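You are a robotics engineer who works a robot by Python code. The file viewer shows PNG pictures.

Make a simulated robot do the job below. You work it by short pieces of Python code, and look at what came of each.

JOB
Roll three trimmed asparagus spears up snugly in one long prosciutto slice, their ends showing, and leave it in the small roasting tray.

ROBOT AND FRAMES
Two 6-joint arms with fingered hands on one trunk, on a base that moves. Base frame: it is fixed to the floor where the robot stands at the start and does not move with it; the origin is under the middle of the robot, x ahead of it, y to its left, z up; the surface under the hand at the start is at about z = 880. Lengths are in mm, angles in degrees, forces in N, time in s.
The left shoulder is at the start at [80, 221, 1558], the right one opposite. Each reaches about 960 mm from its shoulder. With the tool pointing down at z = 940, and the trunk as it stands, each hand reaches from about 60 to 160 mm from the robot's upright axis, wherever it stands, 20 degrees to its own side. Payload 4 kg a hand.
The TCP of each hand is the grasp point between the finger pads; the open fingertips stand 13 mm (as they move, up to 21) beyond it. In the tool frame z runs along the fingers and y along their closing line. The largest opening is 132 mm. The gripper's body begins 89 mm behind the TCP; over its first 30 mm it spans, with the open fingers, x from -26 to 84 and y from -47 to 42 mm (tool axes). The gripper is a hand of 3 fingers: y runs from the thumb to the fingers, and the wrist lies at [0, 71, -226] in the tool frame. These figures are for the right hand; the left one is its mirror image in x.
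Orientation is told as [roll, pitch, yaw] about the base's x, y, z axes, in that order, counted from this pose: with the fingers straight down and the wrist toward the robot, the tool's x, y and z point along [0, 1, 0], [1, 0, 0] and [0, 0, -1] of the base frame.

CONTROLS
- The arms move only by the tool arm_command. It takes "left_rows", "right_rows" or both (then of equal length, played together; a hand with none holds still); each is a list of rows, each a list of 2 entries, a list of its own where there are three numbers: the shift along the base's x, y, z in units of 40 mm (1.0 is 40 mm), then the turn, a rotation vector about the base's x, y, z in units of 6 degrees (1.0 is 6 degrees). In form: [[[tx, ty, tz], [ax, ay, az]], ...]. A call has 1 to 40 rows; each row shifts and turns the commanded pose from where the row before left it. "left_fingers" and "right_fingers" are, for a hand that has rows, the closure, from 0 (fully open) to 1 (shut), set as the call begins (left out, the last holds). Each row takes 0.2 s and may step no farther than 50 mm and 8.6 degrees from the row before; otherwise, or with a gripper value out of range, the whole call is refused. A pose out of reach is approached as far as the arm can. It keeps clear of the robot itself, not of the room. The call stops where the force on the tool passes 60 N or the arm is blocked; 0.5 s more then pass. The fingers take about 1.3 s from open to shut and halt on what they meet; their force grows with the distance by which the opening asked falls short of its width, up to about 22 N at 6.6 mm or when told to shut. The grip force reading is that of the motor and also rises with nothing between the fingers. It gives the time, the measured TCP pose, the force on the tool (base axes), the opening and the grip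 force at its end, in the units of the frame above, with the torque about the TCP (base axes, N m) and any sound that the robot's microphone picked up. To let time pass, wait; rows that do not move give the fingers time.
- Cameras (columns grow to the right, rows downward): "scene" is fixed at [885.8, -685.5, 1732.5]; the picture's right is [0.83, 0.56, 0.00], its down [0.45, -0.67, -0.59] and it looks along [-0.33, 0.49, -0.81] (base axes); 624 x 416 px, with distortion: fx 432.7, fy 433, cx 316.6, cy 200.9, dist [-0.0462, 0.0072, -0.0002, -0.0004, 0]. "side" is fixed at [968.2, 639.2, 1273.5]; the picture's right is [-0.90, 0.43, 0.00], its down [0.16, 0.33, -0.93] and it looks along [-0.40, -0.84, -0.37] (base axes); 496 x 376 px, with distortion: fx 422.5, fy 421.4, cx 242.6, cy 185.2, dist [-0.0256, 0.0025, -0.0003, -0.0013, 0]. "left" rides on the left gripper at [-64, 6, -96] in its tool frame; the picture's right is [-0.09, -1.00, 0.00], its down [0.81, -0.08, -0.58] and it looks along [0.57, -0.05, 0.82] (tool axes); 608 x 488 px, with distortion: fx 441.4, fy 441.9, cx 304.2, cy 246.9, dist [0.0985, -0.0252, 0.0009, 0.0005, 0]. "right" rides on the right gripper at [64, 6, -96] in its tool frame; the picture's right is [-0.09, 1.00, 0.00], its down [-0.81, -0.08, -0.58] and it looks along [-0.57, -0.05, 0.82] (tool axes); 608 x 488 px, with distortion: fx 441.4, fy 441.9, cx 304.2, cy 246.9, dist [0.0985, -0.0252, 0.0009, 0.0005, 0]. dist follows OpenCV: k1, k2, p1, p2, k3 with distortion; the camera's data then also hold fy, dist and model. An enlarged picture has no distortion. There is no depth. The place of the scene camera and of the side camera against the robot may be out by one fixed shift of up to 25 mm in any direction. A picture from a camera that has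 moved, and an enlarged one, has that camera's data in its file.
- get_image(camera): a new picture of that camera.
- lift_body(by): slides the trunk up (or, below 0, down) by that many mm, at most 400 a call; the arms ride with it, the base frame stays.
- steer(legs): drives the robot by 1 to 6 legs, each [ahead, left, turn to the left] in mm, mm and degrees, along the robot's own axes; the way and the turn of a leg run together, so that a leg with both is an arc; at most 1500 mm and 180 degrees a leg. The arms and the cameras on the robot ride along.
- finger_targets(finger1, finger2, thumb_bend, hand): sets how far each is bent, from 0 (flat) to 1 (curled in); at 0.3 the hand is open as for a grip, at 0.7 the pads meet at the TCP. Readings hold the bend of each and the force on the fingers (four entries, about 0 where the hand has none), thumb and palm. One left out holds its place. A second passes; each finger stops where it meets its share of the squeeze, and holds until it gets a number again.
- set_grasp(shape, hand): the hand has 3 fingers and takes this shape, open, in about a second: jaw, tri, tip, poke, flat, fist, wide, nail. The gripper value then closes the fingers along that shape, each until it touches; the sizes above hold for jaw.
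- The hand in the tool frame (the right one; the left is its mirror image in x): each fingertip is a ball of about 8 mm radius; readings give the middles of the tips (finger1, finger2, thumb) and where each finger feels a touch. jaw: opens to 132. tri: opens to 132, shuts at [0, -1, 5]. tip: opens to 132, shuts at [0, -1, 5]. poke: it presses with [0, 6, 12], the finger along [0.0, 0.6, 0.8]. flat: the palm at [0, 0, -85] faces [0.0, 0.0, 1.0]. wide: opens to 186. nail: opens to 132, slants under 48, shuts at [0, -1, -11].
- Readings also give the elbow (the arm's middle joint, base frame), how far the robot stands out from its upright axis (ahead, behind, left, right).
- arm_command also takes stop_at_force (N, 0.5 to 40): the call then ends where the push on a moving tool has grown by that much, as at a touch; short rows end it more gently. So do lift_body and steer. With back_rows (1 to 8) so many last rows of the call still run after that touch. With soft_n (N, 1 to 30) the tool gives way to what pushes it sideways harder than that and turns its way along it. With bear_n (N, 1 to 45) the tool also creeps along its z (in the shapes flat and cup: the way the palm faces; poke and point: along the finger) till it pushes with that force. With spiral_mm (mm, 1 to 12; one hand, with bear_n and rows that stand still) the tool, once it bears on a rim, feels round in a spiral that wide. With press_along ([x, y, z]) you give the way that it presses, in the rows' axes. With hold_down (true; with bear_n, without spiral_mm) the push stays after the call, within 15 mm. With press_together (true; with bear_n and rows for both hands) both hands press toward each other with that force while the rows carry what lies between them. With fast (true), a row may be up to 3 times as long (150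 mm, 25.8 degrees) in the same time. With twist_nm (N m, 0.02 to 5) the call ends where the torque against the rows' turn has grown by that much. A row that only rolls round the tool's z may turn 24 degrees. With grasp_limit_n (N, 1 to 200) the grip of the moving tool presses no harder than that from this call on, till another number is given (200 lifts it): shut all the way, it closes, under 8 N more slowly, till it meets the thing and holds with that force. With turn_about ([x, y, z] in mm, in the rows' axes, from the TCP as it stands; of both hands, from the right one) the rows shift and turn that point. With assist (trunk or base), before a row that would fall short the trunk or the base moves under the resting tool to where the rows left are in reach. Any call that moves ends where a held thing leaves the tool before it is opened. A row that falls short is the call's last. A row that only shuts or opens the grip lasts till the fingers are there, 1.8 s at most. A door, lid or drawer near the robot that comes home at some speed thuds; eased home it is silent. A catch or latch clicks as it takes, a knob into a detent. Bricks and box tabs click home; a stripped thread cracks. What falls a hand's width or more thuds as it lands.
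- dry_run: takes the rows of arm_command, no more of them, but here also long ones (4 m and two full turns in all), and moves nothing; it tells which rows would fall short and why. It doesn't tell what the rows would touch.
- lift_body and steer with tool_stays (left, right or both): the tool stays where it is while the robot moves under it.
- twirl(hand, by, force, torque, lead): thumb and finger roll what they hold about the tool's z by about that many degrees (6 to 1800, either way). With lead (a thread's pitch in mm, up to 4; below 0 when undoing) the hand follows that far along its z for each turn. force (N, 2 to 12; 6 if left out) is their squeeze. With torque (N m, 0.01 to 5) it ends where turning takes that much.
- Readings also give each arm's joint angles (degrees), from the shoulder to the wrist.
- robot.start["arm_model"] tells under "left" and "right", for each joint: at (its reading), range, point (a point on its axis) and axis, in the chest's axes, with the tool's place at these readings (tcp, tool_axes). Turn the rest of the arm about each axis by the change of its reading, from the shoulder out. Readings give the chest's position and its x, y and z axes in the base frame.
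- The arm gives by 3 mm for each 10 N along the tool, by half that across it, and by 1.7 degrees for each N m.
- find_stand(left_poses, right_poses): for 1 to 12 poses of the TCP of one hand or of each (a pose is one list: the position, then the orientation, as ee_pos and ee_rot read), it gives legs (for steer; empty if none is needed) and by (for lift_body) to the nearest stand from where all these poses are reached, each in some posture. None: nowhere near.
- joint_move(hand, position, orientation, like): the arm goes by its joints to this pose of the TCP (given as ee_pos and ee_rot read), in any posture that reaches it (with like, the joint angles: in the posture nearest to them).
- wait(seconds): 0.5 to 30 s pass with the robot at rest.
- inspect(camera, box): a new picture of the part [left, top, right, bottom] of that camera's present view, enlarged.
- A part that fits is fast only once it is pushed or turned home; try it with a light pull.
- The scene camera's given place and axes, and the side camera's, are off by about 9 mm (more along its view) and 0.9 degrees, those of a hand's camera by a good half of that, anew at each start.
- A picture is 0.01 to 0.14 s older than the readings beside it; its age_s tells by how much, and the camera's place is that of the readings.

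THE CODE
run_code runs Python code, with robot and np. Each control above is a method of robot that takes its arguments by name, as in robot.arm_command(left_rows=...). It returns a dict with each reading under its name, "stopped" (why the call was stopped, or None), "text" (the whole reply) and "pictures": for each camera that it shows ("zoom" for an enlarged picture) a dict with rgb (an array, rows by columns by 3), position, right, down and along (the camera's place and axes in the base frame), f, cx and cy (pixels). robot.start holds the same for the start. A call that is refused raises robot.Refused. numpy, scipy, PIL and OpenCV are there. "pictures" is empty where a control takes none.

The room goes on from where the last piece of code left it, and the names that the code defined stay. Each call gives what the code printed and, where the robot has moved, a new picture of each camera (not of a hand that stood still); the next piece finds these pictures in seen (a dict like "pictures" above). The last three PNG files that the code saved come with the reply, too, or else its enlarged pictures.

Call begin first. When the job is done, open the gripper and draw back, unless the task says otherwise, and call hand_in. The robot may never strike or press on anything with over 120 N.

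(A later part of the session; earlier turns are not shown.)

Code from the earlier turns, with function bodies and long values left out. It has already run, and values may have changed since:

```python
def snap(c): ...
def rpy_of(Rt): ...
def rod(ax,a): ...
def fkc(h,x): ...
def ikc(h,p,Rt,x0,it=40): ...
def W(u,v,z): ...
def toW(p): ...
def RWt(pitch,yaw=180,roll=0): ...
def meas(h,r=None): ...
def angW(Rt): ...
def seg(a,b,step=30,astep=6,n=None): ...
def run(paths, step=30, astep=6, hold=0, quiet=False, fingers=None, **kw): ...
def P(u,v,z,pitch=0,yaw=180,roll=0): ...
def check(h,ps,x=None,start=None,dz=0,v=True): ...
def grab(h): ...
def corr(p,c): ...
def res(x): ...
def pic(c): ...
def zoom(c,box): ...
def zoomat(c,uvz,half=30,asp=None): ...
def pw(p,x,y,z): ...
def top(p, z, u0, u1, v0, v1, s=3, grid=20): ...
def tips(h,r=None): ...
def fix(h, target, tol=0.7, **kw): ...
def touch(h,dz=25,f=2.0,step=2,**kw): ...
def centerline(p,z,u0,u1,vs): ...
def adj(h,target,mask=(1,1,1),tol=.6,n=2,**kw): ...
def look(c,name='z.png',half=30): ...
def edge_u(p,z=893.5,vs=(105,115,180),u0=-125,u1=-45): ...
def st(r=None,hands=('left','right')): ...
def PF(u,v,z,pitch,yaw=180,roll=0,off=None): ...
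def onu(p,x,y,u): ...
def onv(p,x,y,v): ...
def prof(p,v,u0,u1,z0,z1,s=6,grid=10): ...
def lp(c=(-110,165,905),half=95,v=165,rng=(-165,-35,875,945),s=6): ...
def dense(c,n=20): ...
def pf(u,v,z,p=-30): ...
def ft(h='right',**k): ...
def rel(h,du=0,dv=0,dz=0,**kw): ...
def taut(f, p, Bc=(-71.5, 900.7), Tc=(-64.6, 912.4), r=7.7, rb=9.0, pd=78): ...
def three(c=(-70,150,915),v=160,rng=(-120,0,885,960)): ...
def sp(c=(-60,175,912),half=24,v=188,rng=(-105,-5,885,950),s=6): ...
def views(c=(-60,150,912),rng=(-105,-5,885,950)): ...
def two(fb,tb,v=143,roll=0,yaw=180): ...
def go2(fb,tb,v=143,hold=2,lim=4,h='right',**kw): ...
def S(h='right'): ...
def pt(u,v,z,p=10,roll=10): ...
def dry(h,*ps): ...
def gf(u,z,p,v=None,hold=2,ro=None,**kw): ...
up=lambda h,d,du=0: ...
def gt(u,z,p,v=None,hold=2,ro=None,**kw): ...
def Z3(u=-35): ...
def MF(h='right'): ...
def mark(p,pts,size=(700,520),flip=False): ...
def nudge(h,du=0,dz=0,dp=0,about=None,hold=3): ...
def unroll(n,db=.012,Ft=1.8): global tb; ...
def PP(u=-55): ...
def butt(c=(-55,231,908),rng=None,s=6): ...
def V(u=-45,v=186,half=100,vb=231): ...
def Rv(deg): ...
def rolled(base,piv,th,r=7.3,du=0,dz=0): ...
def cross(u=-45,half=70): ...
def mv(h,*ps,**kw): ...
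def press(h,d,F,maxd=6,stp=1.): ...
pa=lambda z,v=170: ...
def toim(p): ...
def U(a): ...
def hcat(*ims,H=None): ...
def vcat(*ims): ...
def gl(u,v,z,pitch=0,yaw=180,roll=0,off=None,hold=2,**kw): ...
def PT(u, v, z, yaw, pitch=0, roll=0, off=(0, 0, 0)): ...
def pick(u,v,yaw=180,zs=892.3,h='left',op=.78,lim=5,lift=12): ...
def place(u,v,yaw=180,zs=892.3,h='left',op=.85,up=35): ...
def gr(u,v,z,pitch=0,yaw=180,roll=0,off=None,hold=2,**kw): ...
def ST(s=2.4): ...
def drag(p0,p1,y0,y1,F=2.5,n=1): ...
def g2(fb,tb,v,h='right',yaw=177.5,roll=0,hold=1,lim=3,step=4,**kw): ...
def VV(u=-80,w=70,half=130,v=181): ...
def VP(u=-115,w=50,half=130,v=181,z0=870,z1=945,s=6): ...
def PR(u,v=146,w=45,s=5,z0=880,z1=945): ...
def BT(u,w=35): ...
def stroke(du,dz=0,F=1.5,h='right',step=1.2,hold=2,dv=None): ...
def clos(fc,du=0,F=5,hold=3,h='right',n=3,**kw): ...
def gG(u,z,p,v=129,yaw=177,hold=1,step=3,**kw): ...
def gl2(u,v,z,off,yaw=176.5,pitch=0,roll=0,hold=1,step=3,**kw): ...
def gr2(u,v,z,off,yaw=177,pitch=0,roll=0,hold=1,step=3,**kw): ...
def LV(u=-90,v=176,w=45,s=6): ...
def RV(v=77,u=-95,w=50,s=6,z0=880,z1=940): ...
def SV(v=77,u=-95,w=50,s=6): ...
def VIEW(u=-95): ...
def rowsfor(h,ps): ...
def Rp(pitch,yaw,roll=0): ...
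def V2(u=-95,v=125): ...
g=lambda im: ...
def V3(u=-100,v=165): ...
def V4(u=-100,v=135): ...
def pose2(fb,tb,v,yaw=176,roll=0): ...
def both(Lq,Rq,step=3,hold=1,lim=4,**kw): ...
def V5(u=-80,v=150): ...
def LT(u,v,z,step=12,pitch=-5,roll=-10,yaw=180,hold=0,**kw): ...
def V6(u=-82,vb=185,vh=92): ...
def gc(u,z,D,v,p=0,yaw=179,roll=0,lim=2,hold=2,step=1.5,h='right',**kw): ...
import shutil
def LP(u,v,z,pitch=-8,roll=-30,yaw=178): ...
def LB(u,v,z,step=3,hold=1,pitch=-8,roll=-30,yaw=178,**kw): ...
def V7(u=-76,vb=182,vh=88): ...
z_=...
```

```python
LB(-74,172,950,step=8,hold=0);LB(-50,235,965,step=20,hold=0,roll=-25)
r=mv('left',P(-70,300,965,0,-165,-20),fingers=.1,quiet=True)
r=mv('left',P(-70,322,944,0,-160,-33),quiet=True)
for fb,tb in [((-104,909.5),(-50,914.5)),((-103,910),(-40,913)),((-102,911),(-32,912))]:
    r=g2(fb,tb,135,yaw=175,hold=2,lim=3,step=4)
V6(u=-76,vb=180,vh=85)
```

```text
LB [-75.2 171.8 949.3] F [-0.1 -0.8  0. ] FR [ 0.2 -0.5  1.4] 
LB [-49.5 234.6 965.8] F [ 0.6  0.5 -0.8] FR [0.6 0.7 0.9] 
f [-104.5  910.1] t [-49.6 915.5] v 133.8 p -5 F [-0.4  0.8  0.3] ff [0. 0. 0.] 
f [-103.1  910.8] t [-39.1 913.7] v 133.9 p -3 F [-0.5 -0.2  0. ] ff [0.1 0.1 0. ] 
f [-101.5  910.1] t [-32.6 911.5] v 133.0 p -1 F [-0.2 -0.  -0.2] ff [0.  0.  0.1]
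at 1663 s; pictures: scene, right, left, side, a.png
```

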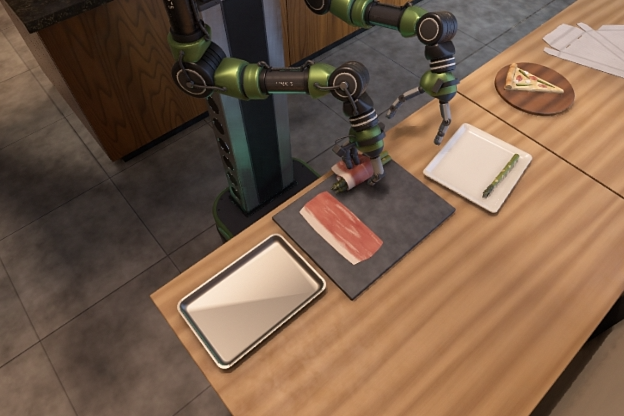

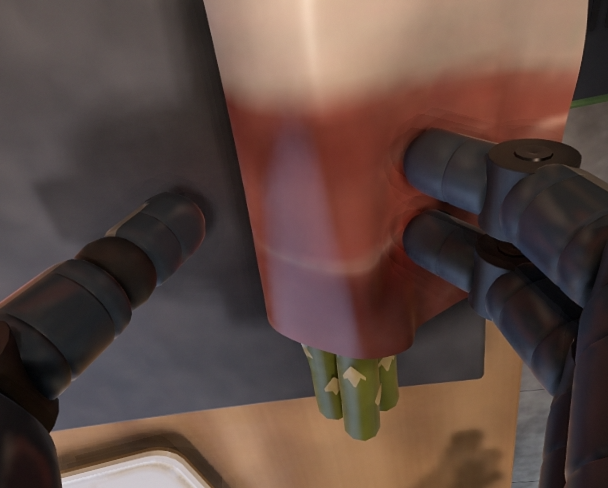

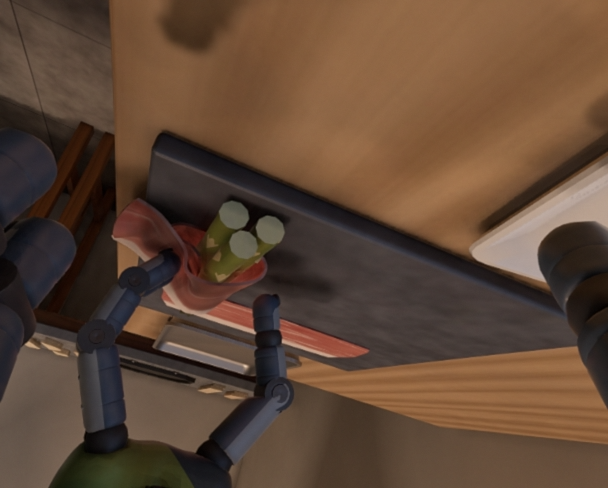

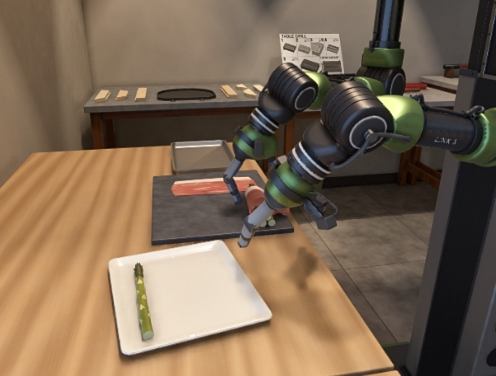

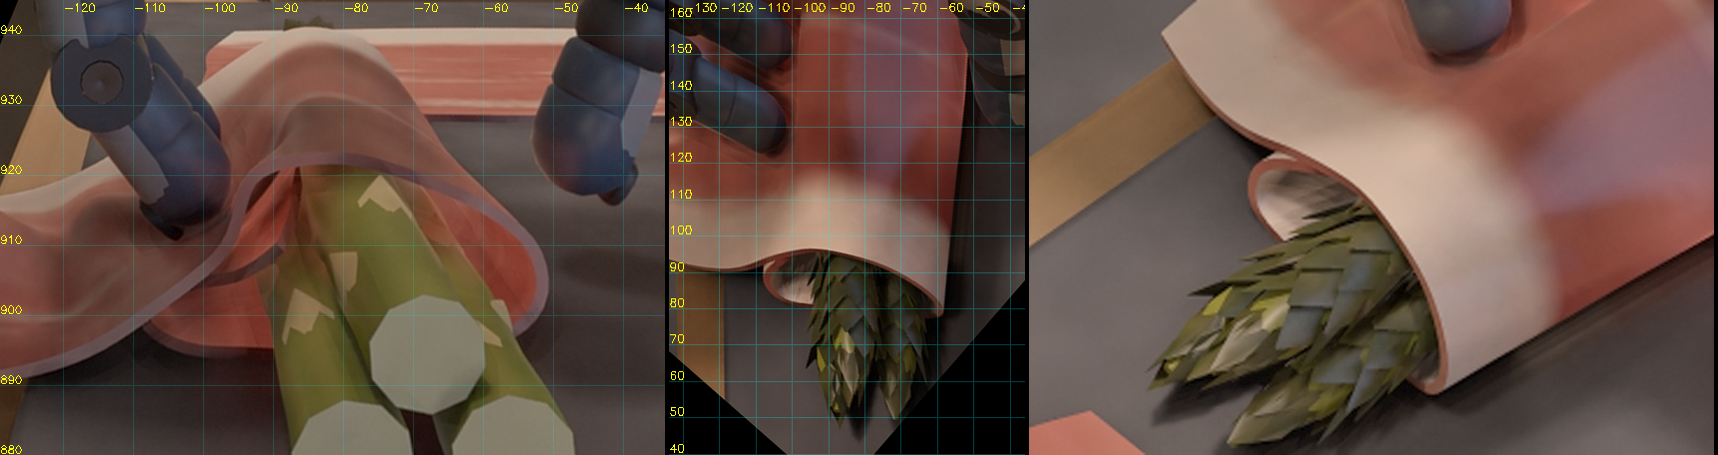

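```python
for fb,tb in [((-104,910.5),(-45,930)),((-104,910.5),(-72,935)),((-104,910.5),(-75,928)),((-104,910.5),(-74,923)),((-104,910.5),(-72.5,919))]:
    r=g2(fb,tb,135,yaw=175,hold=2,lim=3,step=3)
    if MF()[2]>5: break
V6(u=-76,vb=180,vh=85)
```

```text
f [-104.4  912. ] t [-45.7 930.5] v 132.5 p -18 F [0.1 0.1 0.2] ff [0. 0. 0.] 
f [-104.2  910.8] t [-72.1 935. ] v 134.6 p -37 F [-0.2 -0.1 -0.2] ff [0.  0.1 0. ] 
R uvz [-92.  137.7 924.1] pyr [-29.1 174.2  -2.7] F [-0.9  0.1  0. ] w 20.2 gf 2.8 ff [0.1, 0.0, 0.0, 0.0, 0.0, 0.0] | cmd [-92.  137.7 924.1]
STOPPED stopped in row 4 (right hand): the held thing left the tool; the commanded pose is now the measured one
f [-104.1  912.2] t [-78.1 927.7] v 134.0 p -31 F [-0.4  0.3 -0. ] ff [0.  0.1 0.1] 
f [-101.2  912.1] t [-75.5 923.3] v 135.6 p -23 F [-0.2  0.   2.2] ff [0.  0.1 0.1] 
f [-101.4  911.3] t [-73.4 919.5] v 134.0 p -15 F [ 0.1 -0.8  3.6] ff [0.1 0.  0.1]
at 1671 s; pictures: scene, right, side, a.png
```

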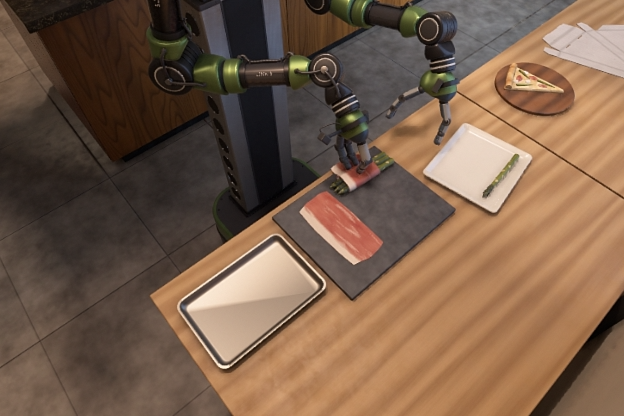

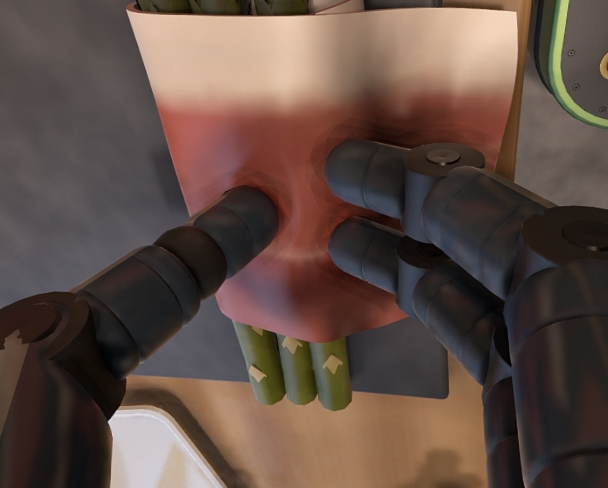

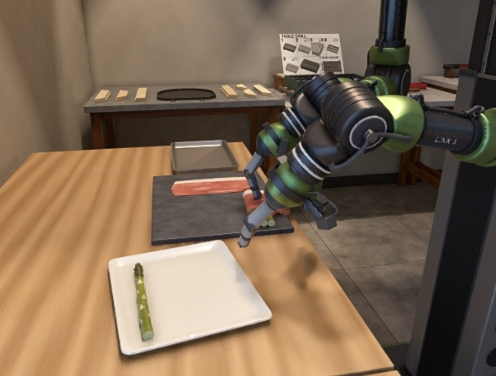

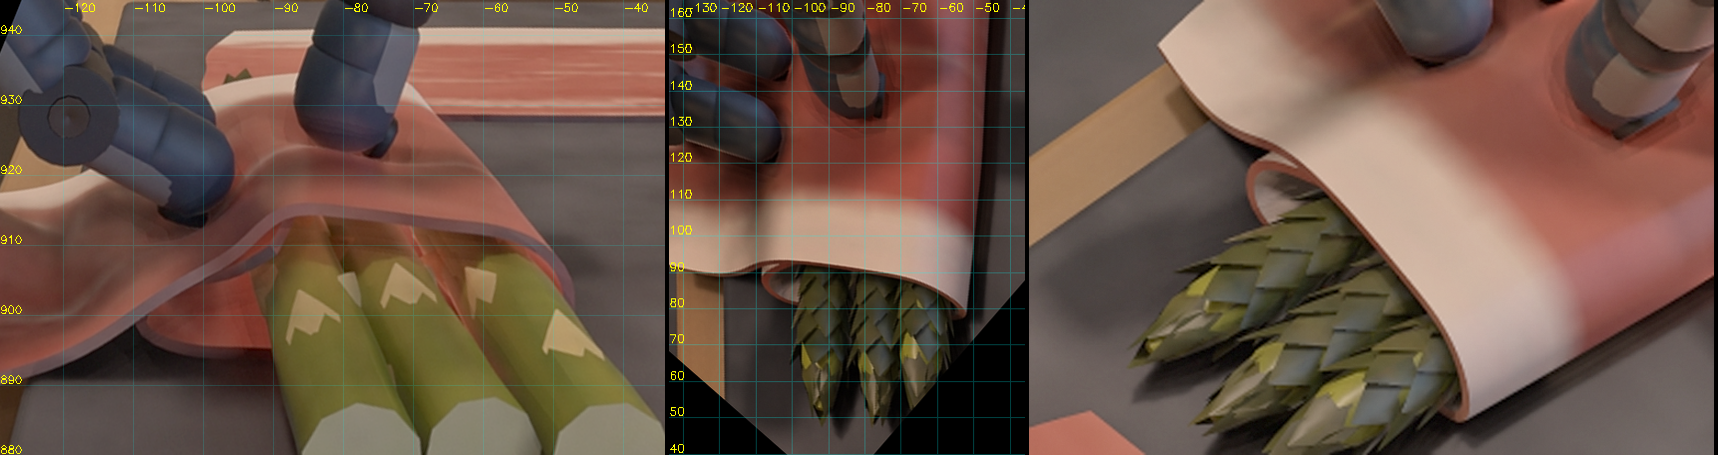

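```python
r=g2((-101.5,911),(-72,927),135,yaw=175,hold=1,lim=3,step=3)
r=g2((-101.5,911),(-50,930),135,yaw=175,hold=1,lim=3,step=4)
r=g2((-101.5,911),(-20,930),135,yaw=175,hold=1,lim=3,step=5)
dz=0
for fb in [(-99,914),(-95.5,917),(-91,919),(-86,919.6),(-81,919.6),(-76,919.6),(-71,919.6)]:
    r=g2((fb[0],fb[1]+dz),(fb[0]+83,fb[1]+14),135,yaw=175,hold=2,lim=3,step=2)
    Fz=MF()[2]
    if Fz>2.6: dz+=.5
    if Fz<1.0: dz-=.5
V6(u=-70,vb=180,vh=85)
```

```text
f [-101.7  910.4] t [-72.8 926.8] v 133.5 p -28 F [0.1 0.  1.1] ff [0. 0. 0.] 
f [-102.3  909.9] t [-49.7 928.7] v 133.0 p -20 F [-0.6  0.3  0.8] ff [0.1 0.1 0.1] 
f [-102.5  911.9] t [-21.7 930.7] v 130.9 p -13 F [-0.7 -0.1  0.1] ff [0.1 0.1 0.1] 
f [-99.4 914.2] t [-17.9 927.4] v 132.0 p -10 F [-0.8  0.1  0.2] ff [0. 0. 0.] 
f [-94.6 915.3] t [-12.9 929.6] v 130.9 p -10 F [-0.1 -0.   0.4] ff [0. 0. 0.] 
f [-90.7 916.7] t [ -9.1 931. ] v 131.3 p -10 F [-0.5 -0.   0.3] ff [0. 0. 0.] 
f [-85.6 916.9] t [ -4.6 931.6] v 131.9 p -11 F [-0.6 -0.6  1.8] ff [0.1 0.  0. ] 
f [-80.8 918.8] t [  0.7 933.5] v 131.7 p -11 F [-0.7 -1.3  3.7] ff [0. 0. 0.] 
f [-75.8 919.2] t [  6.3 933.8] v 131.8 p -10 F [-1.3 -1.1  3.6] ff [0. 0. 0.] 
f [-70.  920.4] t [ 11.3 933.9] v 131.6 p -10 F [ 0.4 -1.5  5. ] ff [0. 0. 0.]
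at 1683 s; pictures: scene, right, side, a.png
```

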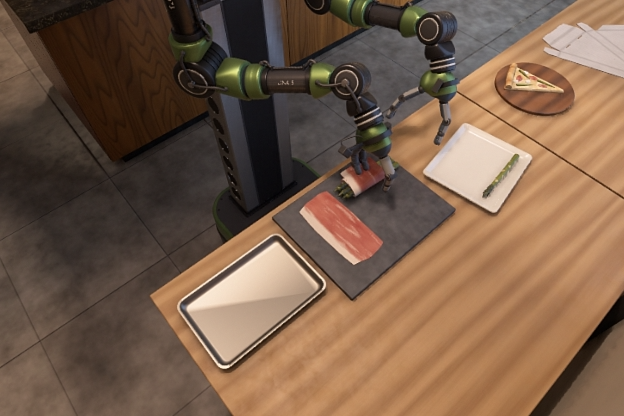

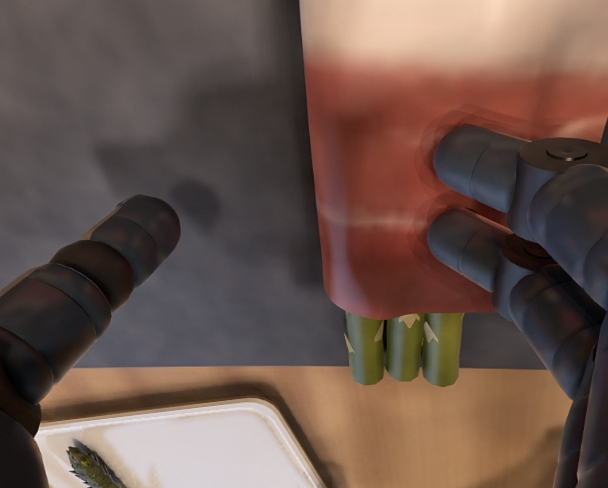

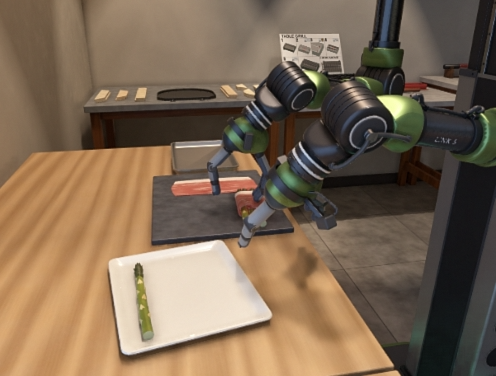

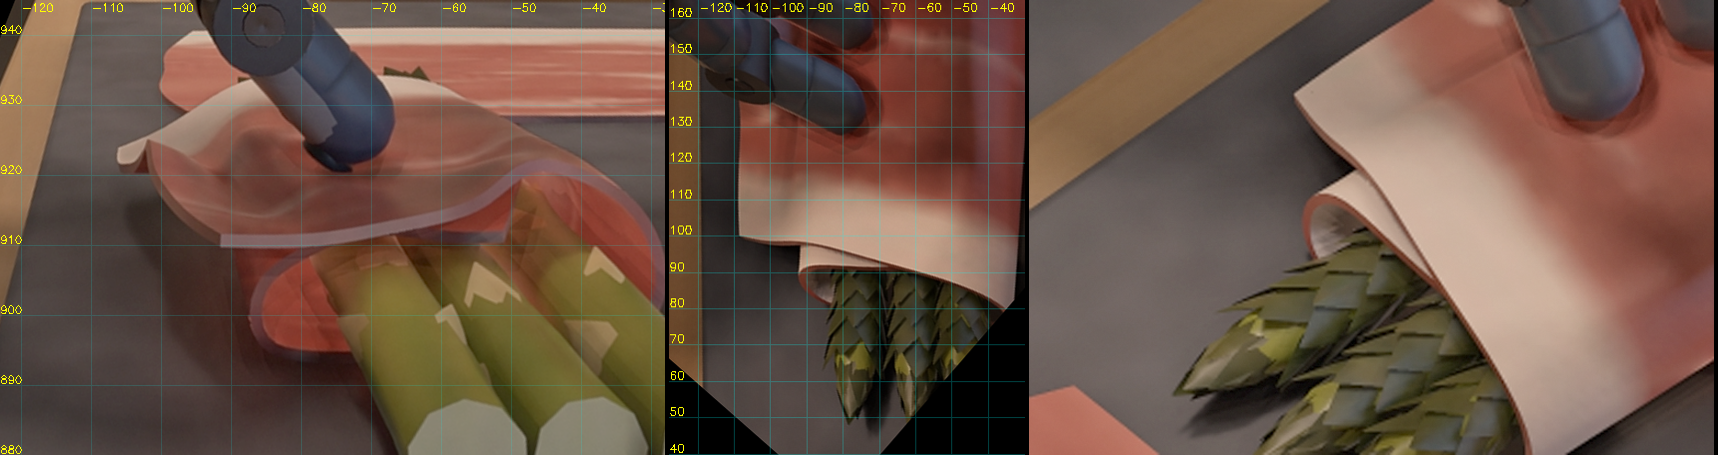

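```python
for fb,tb in [((-72,930),(10,938)),((-122,932),(-14,925)),((-128,912),(-14,908)),((-126,902.8),(-15,903.5)),((-112,902.8),(-16,903.5))]:
    r=g2(fb,tb,133,yaw=175,hold=1,lim=3,step=8)
V6(u=-68,vb=180,vh=85)
```

```text
f [-71.5 929.4] t [ 10.5 937.2] v 129.8 p -6 F [ 0.2 -0.3 -1. ] ff [0. 0. 0.] 
f [-120.7  931.7] t [-15.6 924.7] v 128.9 p 4 F [-0.9  0.4 -0.3] ff [0. 0. 0.] 
f [-126.5  912.6] t [-13.  908.3] v 126.0 p 2 F [ 0.2 -0.3  0.4] ff [0. 0. 0.] 
f [-126.1  902.7] t [-14.9 902.9] v 127.5 p -0 F [ 0.4  0.8 -0.3] ff [0.1 0.  0. ] 
f [-111.6  901.9] t [-15.4 901.2] v 127.1 p -0 F [0.5 0.2 0.2] ff [0.1 0.  0. ]
at 1689 s; pictures: scene, right, side, a.png
```

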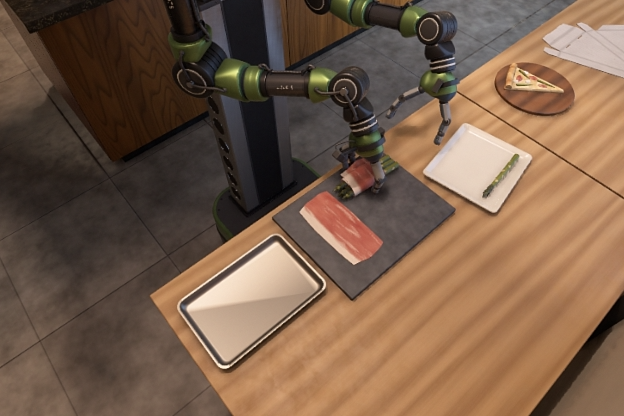

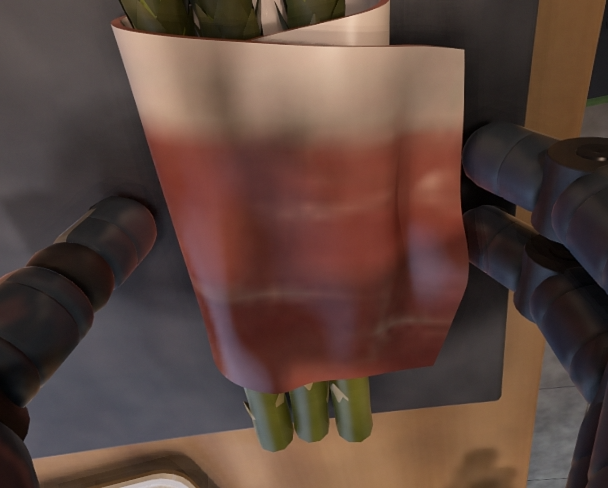

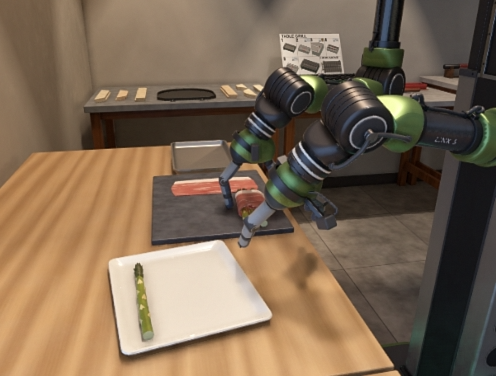

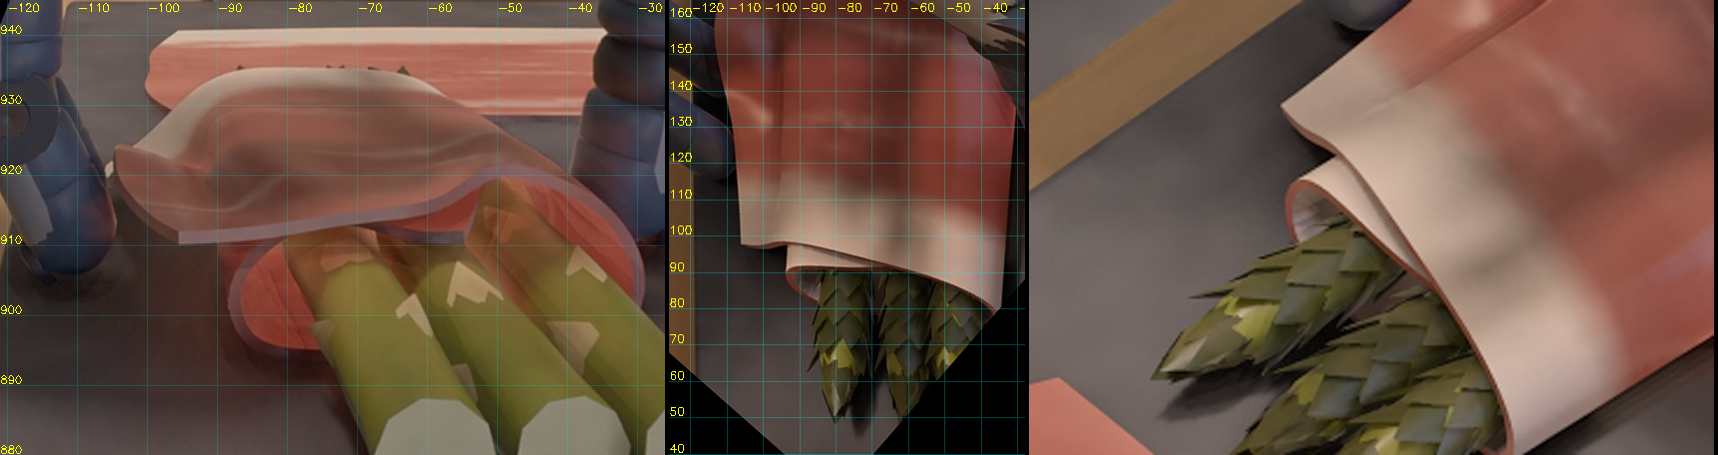

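```python
for fb,tb in [((-104,902.8),(-18,903.5)),((-99,902.8),(-22,903.5)),((-98,903),(-28,904.5))]:
    r=g2(fb,tb,133,yaw=175,hold=1,lim=3,step=3)
V6(u=-68,vb=180,vh=85);shutil.copy('a.png','b.png')
for fb,tb in [((-98,903),(-33,906.5)),((-98,903.5),(-38,909))]:
    r=g2(fb,tb,133,yaw=175,hold=2,lim=3,step=3)
V6(u=-68,vb=180,vh=85)
```

```text
f [-103.9  902.8] t [-17.8 903.1] v 128.2 p -0 F [-0.1  0.2 -0.1] ff [0. 0. 0.] 
f [-95.8 902. ] t [-23.7 902.8] v 130.8 p -1 F [0.3 0.2 0.7] ff [0.  0.1 0.1] 
f [-94.8 903.6] t [-30.  904.6] v 130.1 p -1 F [ 1.  -0.7  0.4] ff [0.  0.1 0. ] 
f [-97.3 901. ] t [-32.2 904.7] v 129.4 p -3 F [ 0.2 -0.3  0.5] ff [0. 0. 0.] 
f [-97.1 902.6] t [-37.9 907.9] v 130.9 p -5 F [0.5 0.2 0.2] ff [0. 0. 0.]
at 1694 s; pictures: scene, right, side, b.png, a.png
```

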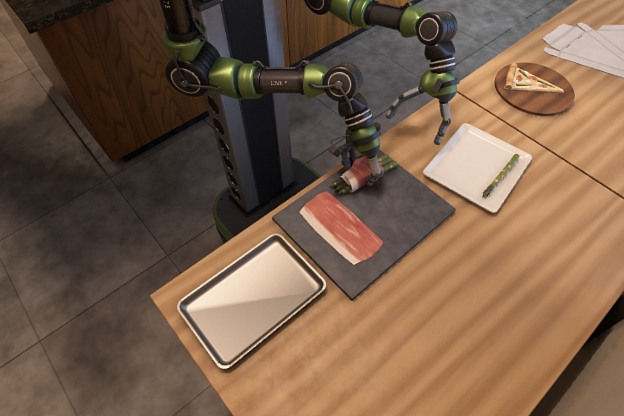

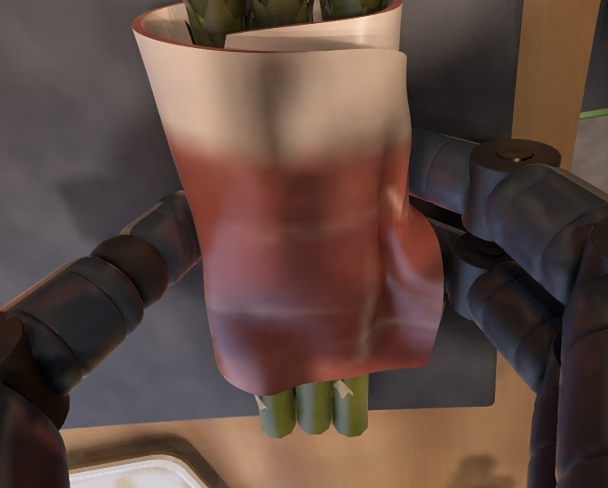

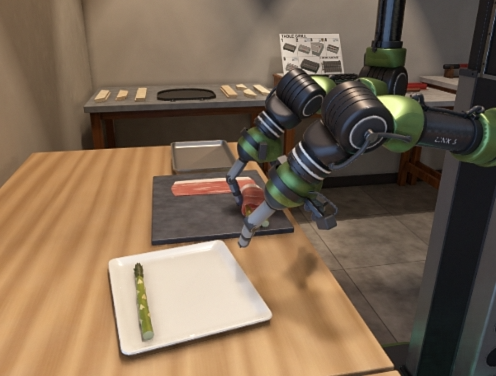

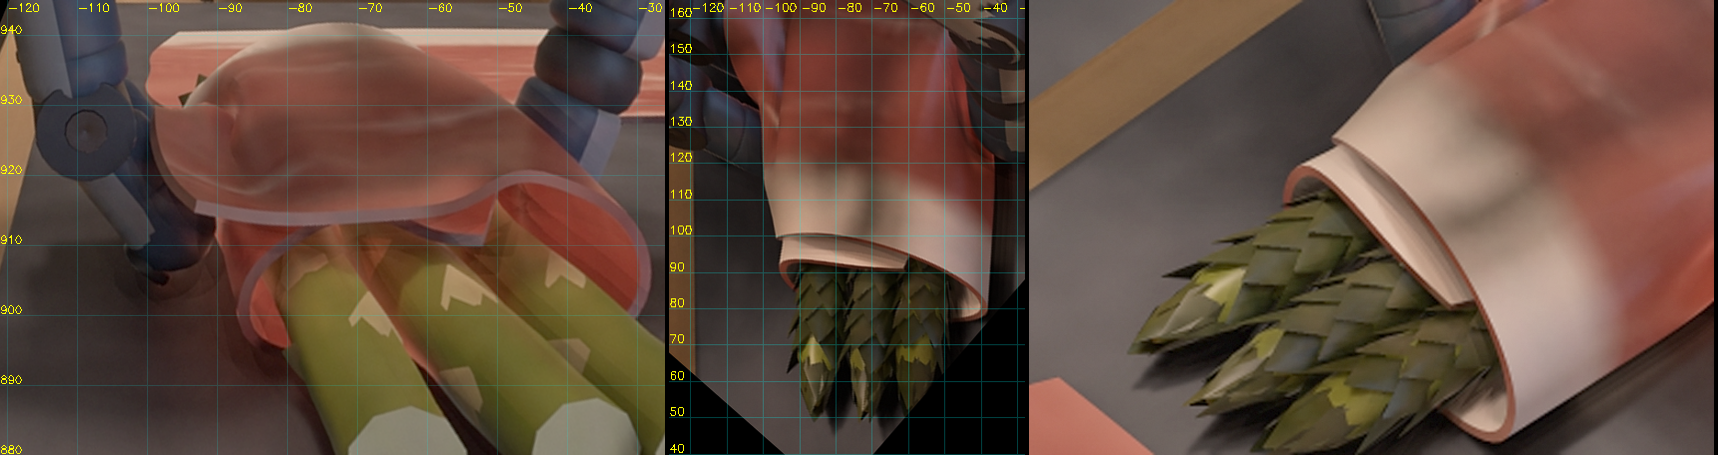

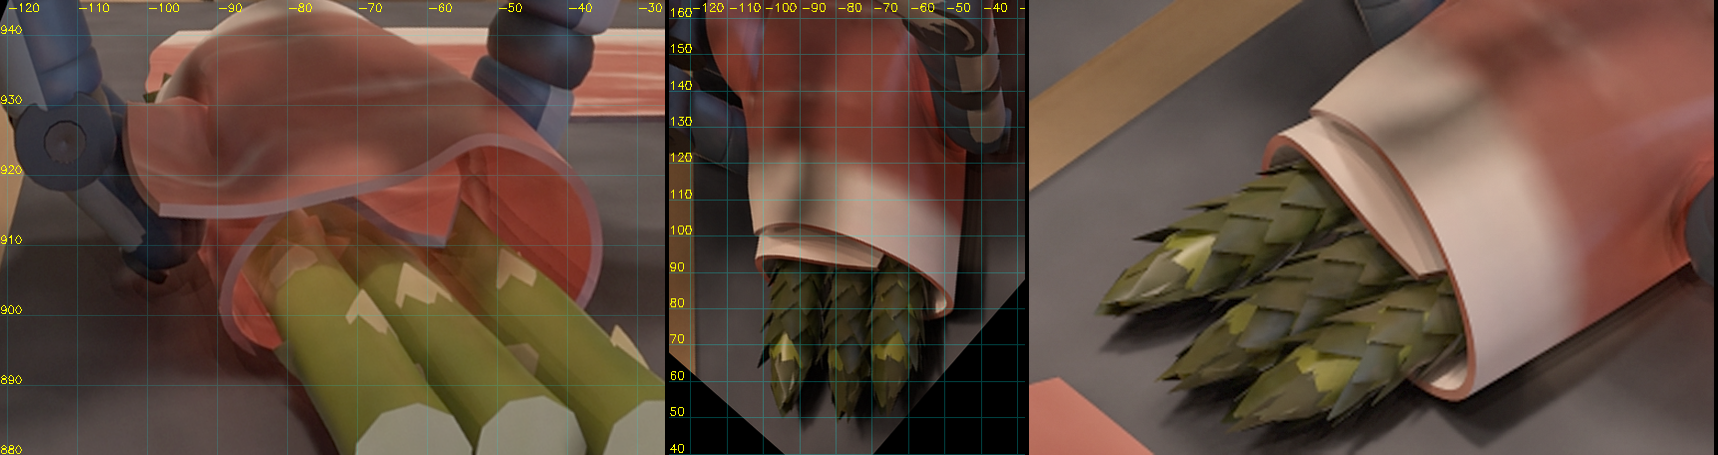

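```python
for fb in [(-96.5,906),(-94.5,910),(-91,913.8),(-86.5,916.3),(-82,917)]:
    r=g2(fb,(-38,908.5),133,yaw=175,hold=2,lim=3,step=2)
    if MF()[2]>5: break
V6(u=-68,vb=180,vh=85)
```

```text
f [-96.1 907. ] t [-37.  908.8] v 130.5 p -2 F [0.7 0.  0. ] ff [0. 0. 0.] 
f [-95.4 910.1] t [-36.3 908. ] v 130.8 p 2 F [-0.1 -0.1  0.2] ff [0. 0. 0.] 
f [-93.8 913.4] t [-35.4 907.1] v 130.6 p 6 F [-0.6 -0.2 -0.7] ff [0. 0. 0.] 
f [-90.3 917.2] t [-32.4 907.3] v 130.7 p 9 F [-0.4  0.1 -0.2] ff [0.1 0.  0. ] 
f [-89.  919.6] t [-31.9 908.4] v 129.7 p 11 F [-0.8 -0.4 -0.5] ff [0.  0.  0.1]
at 1698 s; pictures: scene, right, side, a.png
```

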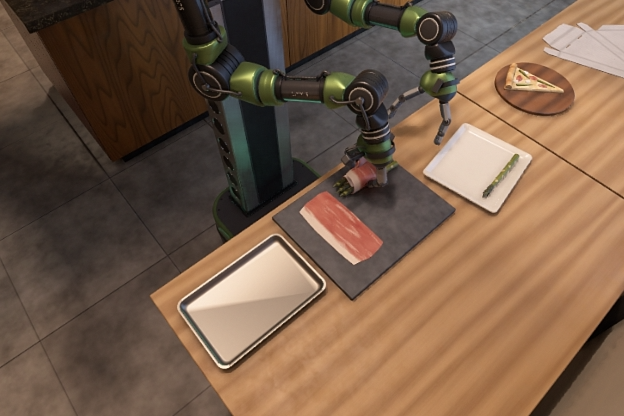

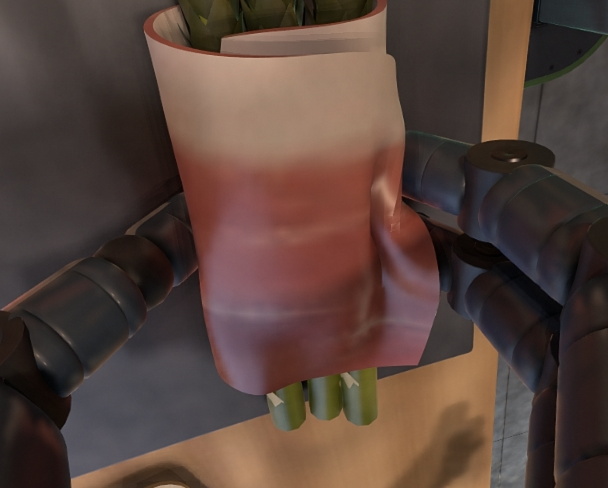

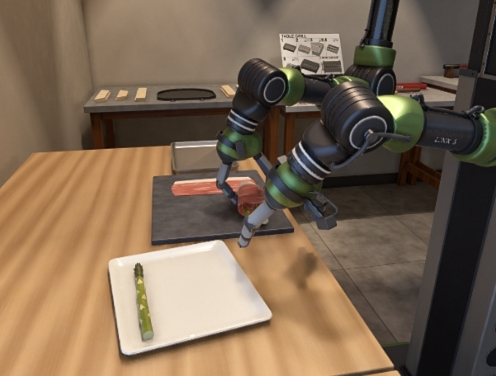

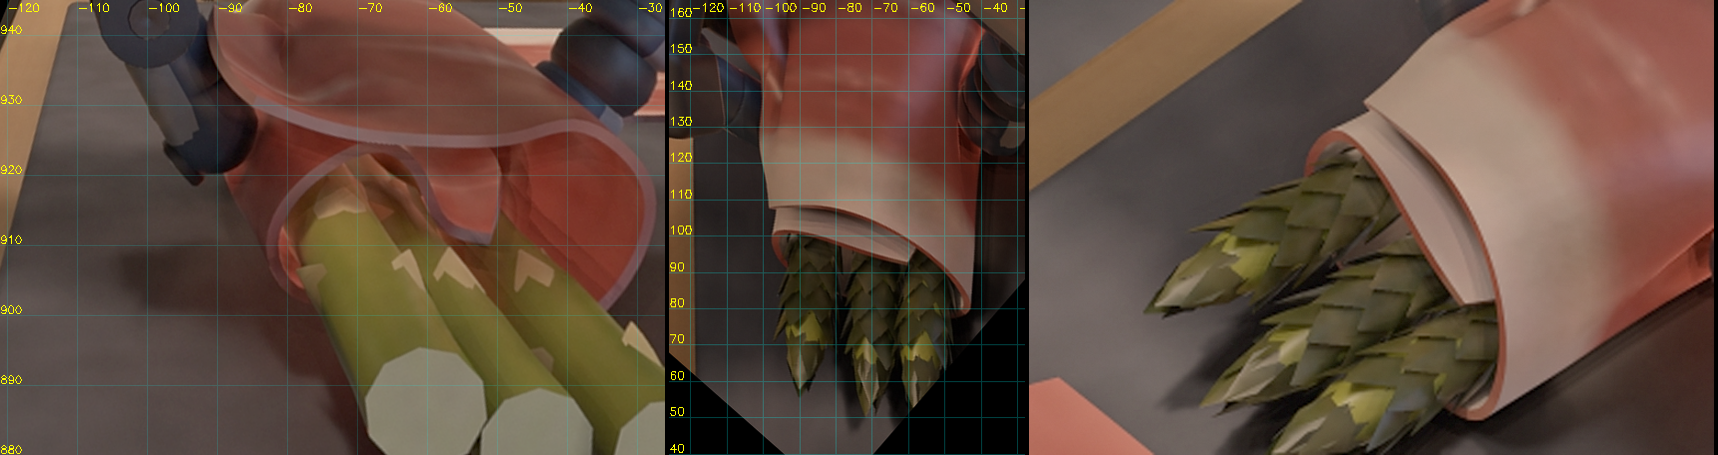

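```python
print(robot.dry_run(right_rows=rowsfor('right',[pose2((-96,903),(-36,905),175,177)[0]]))['text'][:150])
for fb,tb in [((-93,913),(-36,908)),((-96,907),(-37,907)),((-96.5,903.2),(-38,905))]:
    r=g2(fb,tb,133,yaw=175,hold=1,lim=2,step=3)
for i in (1,2,3):
    r=g2((-96,903.4),(-38.5,905),133+13.5*i,yaw=175+i,hold=1,lim=2.5,step=4)
V6(u=-66,vb=220,vh=125)
p1_=zoomat('scene',(-66,180,905),50)
hcat(top(p1_,900,-130,0,75,290,s=3,grid=10),top(snap('left'),900,-110,-20,215,285,s=8,grid=10),H=600).save('b.png')
```

```text
every row is in reach
right fingertips at the last pose, as now bent (base frame): [[564.0, -38.0, 903.0], [572.0, -15.0, 903.0], [624.0, -45.0, 905.0
f [-93.7 914.6] t [-35.4 908.4] v 130.6 p 5 F [ 0.8 -0.6  2.2] ff [0. 0. 0.] 
f [-96.3 907.5] t [-36.1 907.5] v 130.9 p -0 F [ 0.5 -0.9  1.2] ff [0.  0.  0.1] 
f [-98.1 904.4] t [-38.7 905.6] v 130.9 p -2 F [ 0.3 -0.4  3.7] ff [0.  0.1 0. ] 
f [-97.7 904. ] t [-37.7 905.9] v 144.6 p -2 F [ 0.1 -1.8  2.3] ff [0.  0.  0.1] 
f [-97.1 903.7] t [-37.  905.8] v 159.7 p -2 F [ 0.7 -2.2  3. ] ff [0.1 0.1 0. ] 
f [-97.9 904.4] t [-37.8 906.4] v 172.5 p -2 F [-0.7 -1.7  2.6] ff [0. 0. 0.]
at 1705 s; pictures: scene, right, side, a.png, b.png
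```

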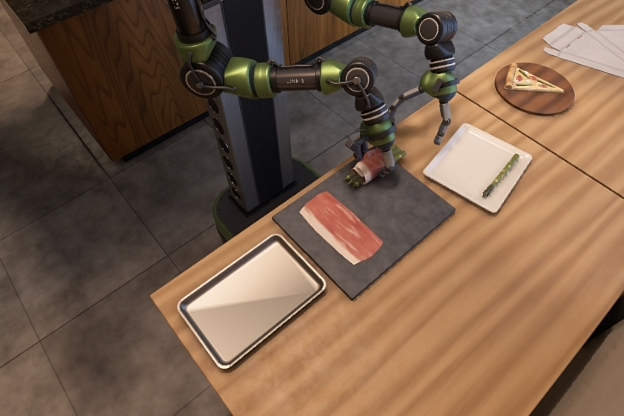

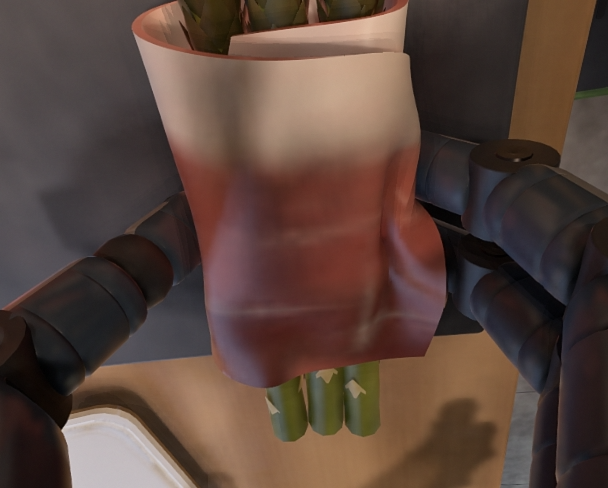

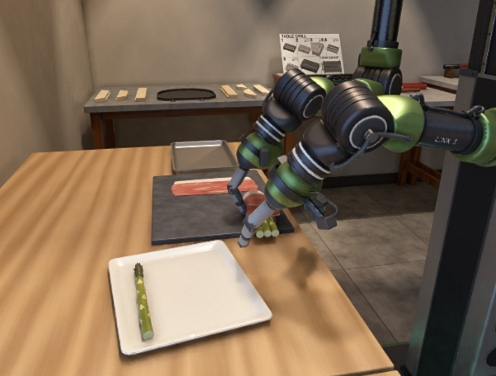

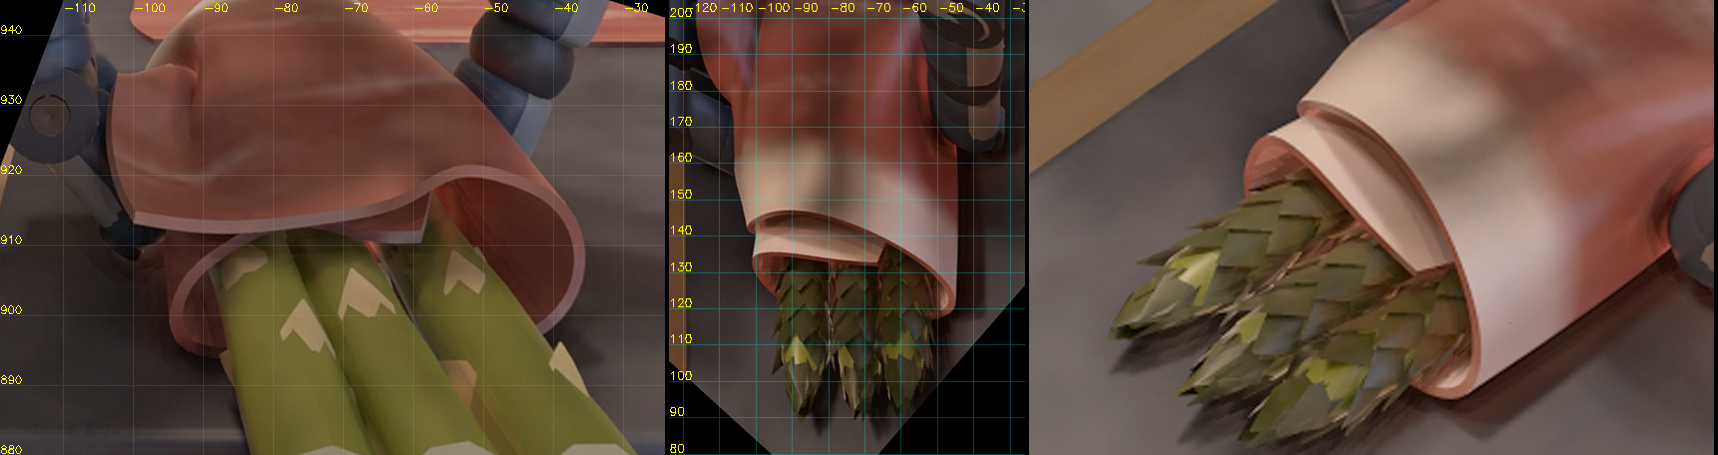

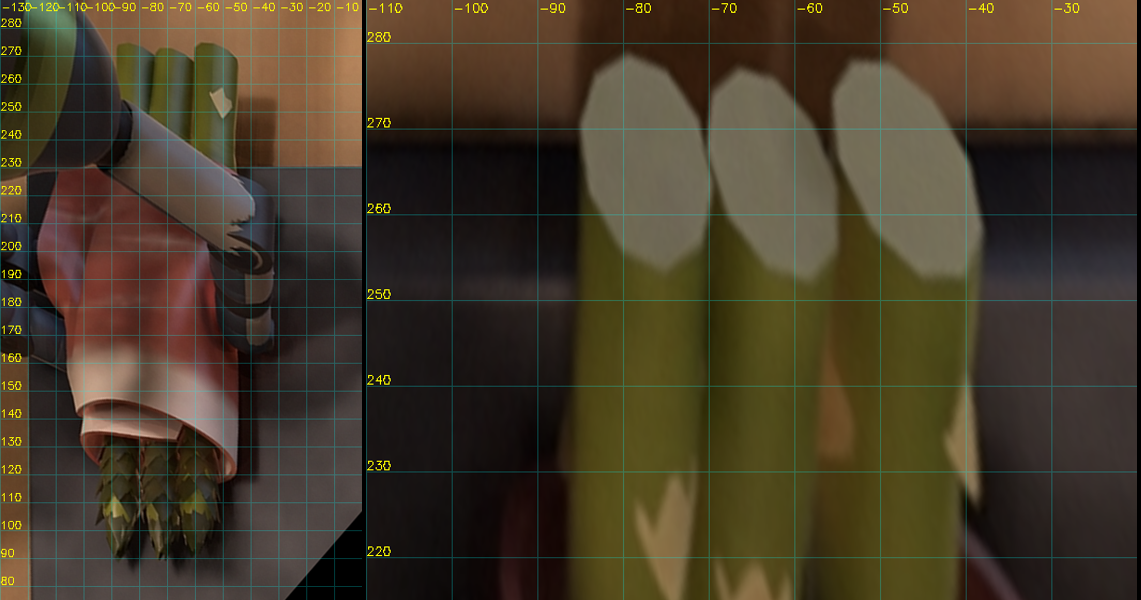

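```python
r=g2((-97.8,904.5),(-36.5,906.5),173.5,yaw=178,hold=1,lim=2,step=2)
r=mv('left',P(-70,300,965,0,-165,-20),fingers=0,quiet=True)
LT(-64,264,945,step=15,roll=-15);LT(-64,261,920,step=6,roll=-15)
for z_ in (917,915,913,911.5):
    r=LT(-64,261,z_,step=1,roll=-15,hold=2)
    if MF('left')[2]>6: break
S()
def V8(u=-66,vb=220,vh=128):
    p1_=zoomat('scene',(u-5,vh+45,905),36)
    hcat(g(zoomat('side',(u,vb+15,905),30)['rgb']),g(zoomat('scene',(u-8,vh-5,908),17)['rgb']),g(snap('right')['rgb']),H=455).save('a.png')
V8()
```

```text
f [-97.7 905.9] t [-35.8 907.6] v 172.6 p -2 F [-0.6  0.   0.4] ff [0. 0. 0.] 
LT [-63.8 263.3 946.6] F [-0.  -0.6  0.1] FR [ 0.2 -1.1  0.1] 
LT [-63.6 261.2 919.9] F [ 0.1 -0.4  0.4] FR [ 0.1 -0.1  1.1] 
LT [-63.6 261.1 917.6] F [ 0.3 -0.1  0.2] FR [ 0.  -0.4  0.4] 
LT [-64.  260.5 915.4] F [-0.8  0.1  0.6] FR [-0.2  0.4 -0.1] 
LT [-63.7 260.8 914. ] F [0.3 0.5 0.2] FR [ 0.5  0.6 -0.2] 
LT [-64.2 261.6 913.1] F [ 0.6 -0.   0.9] FR [-0.1 -0.8 -0.2] 
f [-98.4 906. ] t [-37.2 907.3] v 172.6 F [-0.1 -0.8 -0.2] ff [0.1 0.  0.1 0.  0.1 0. ] bend [0.56, 0.57, 0.57] None
at 1715 s; pictures: scene, left, side, a.png
```

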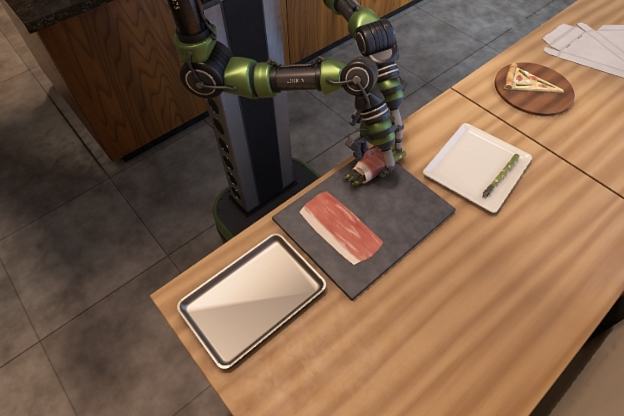

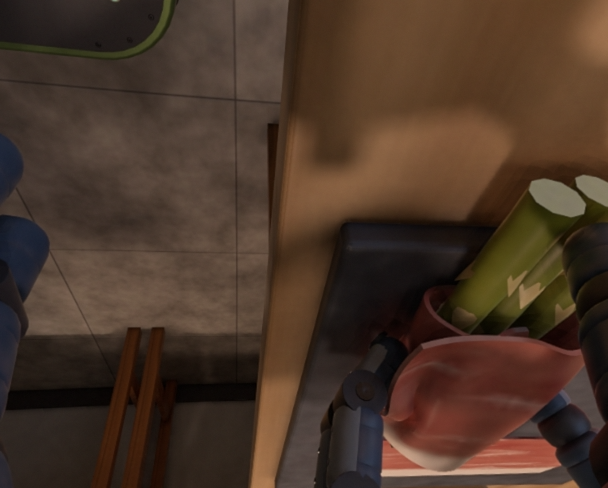

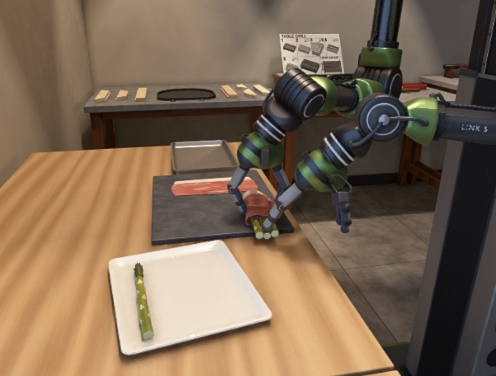

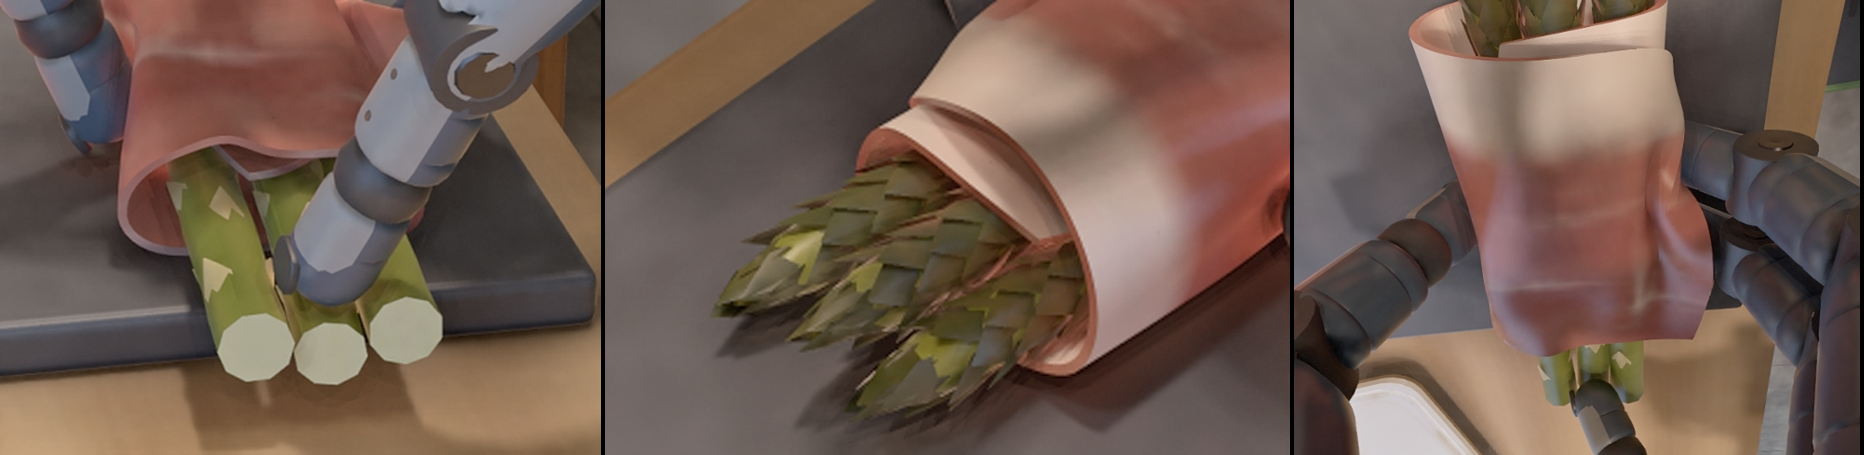

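```python
for z_ in (910,908.8):
    r=LT(-64,261,z_,step=1,roll=-15,hold=2)
    if MF('left')[2]>5: break
S();V8()
```

```text
LT [-63.7 260.9 912. ] F [-0.2 -0.5  1.4] FR [ 0.2 -0.8  0.4] 
LT [-65.5 261.1 910.8] F [-0.3  0.3  3. ] FR [ 1.  -0.7  1.5] 
f [-97.9 905.8] t [-37.3 908.1] v 172.4 F [ 1.  -0.7  1.5] ff [0.  0.  0.1 0.  0.  0. ] bend [0.56, 0.56, 0.56] None
at 1717 s; pictures: scene, side, a.png
```

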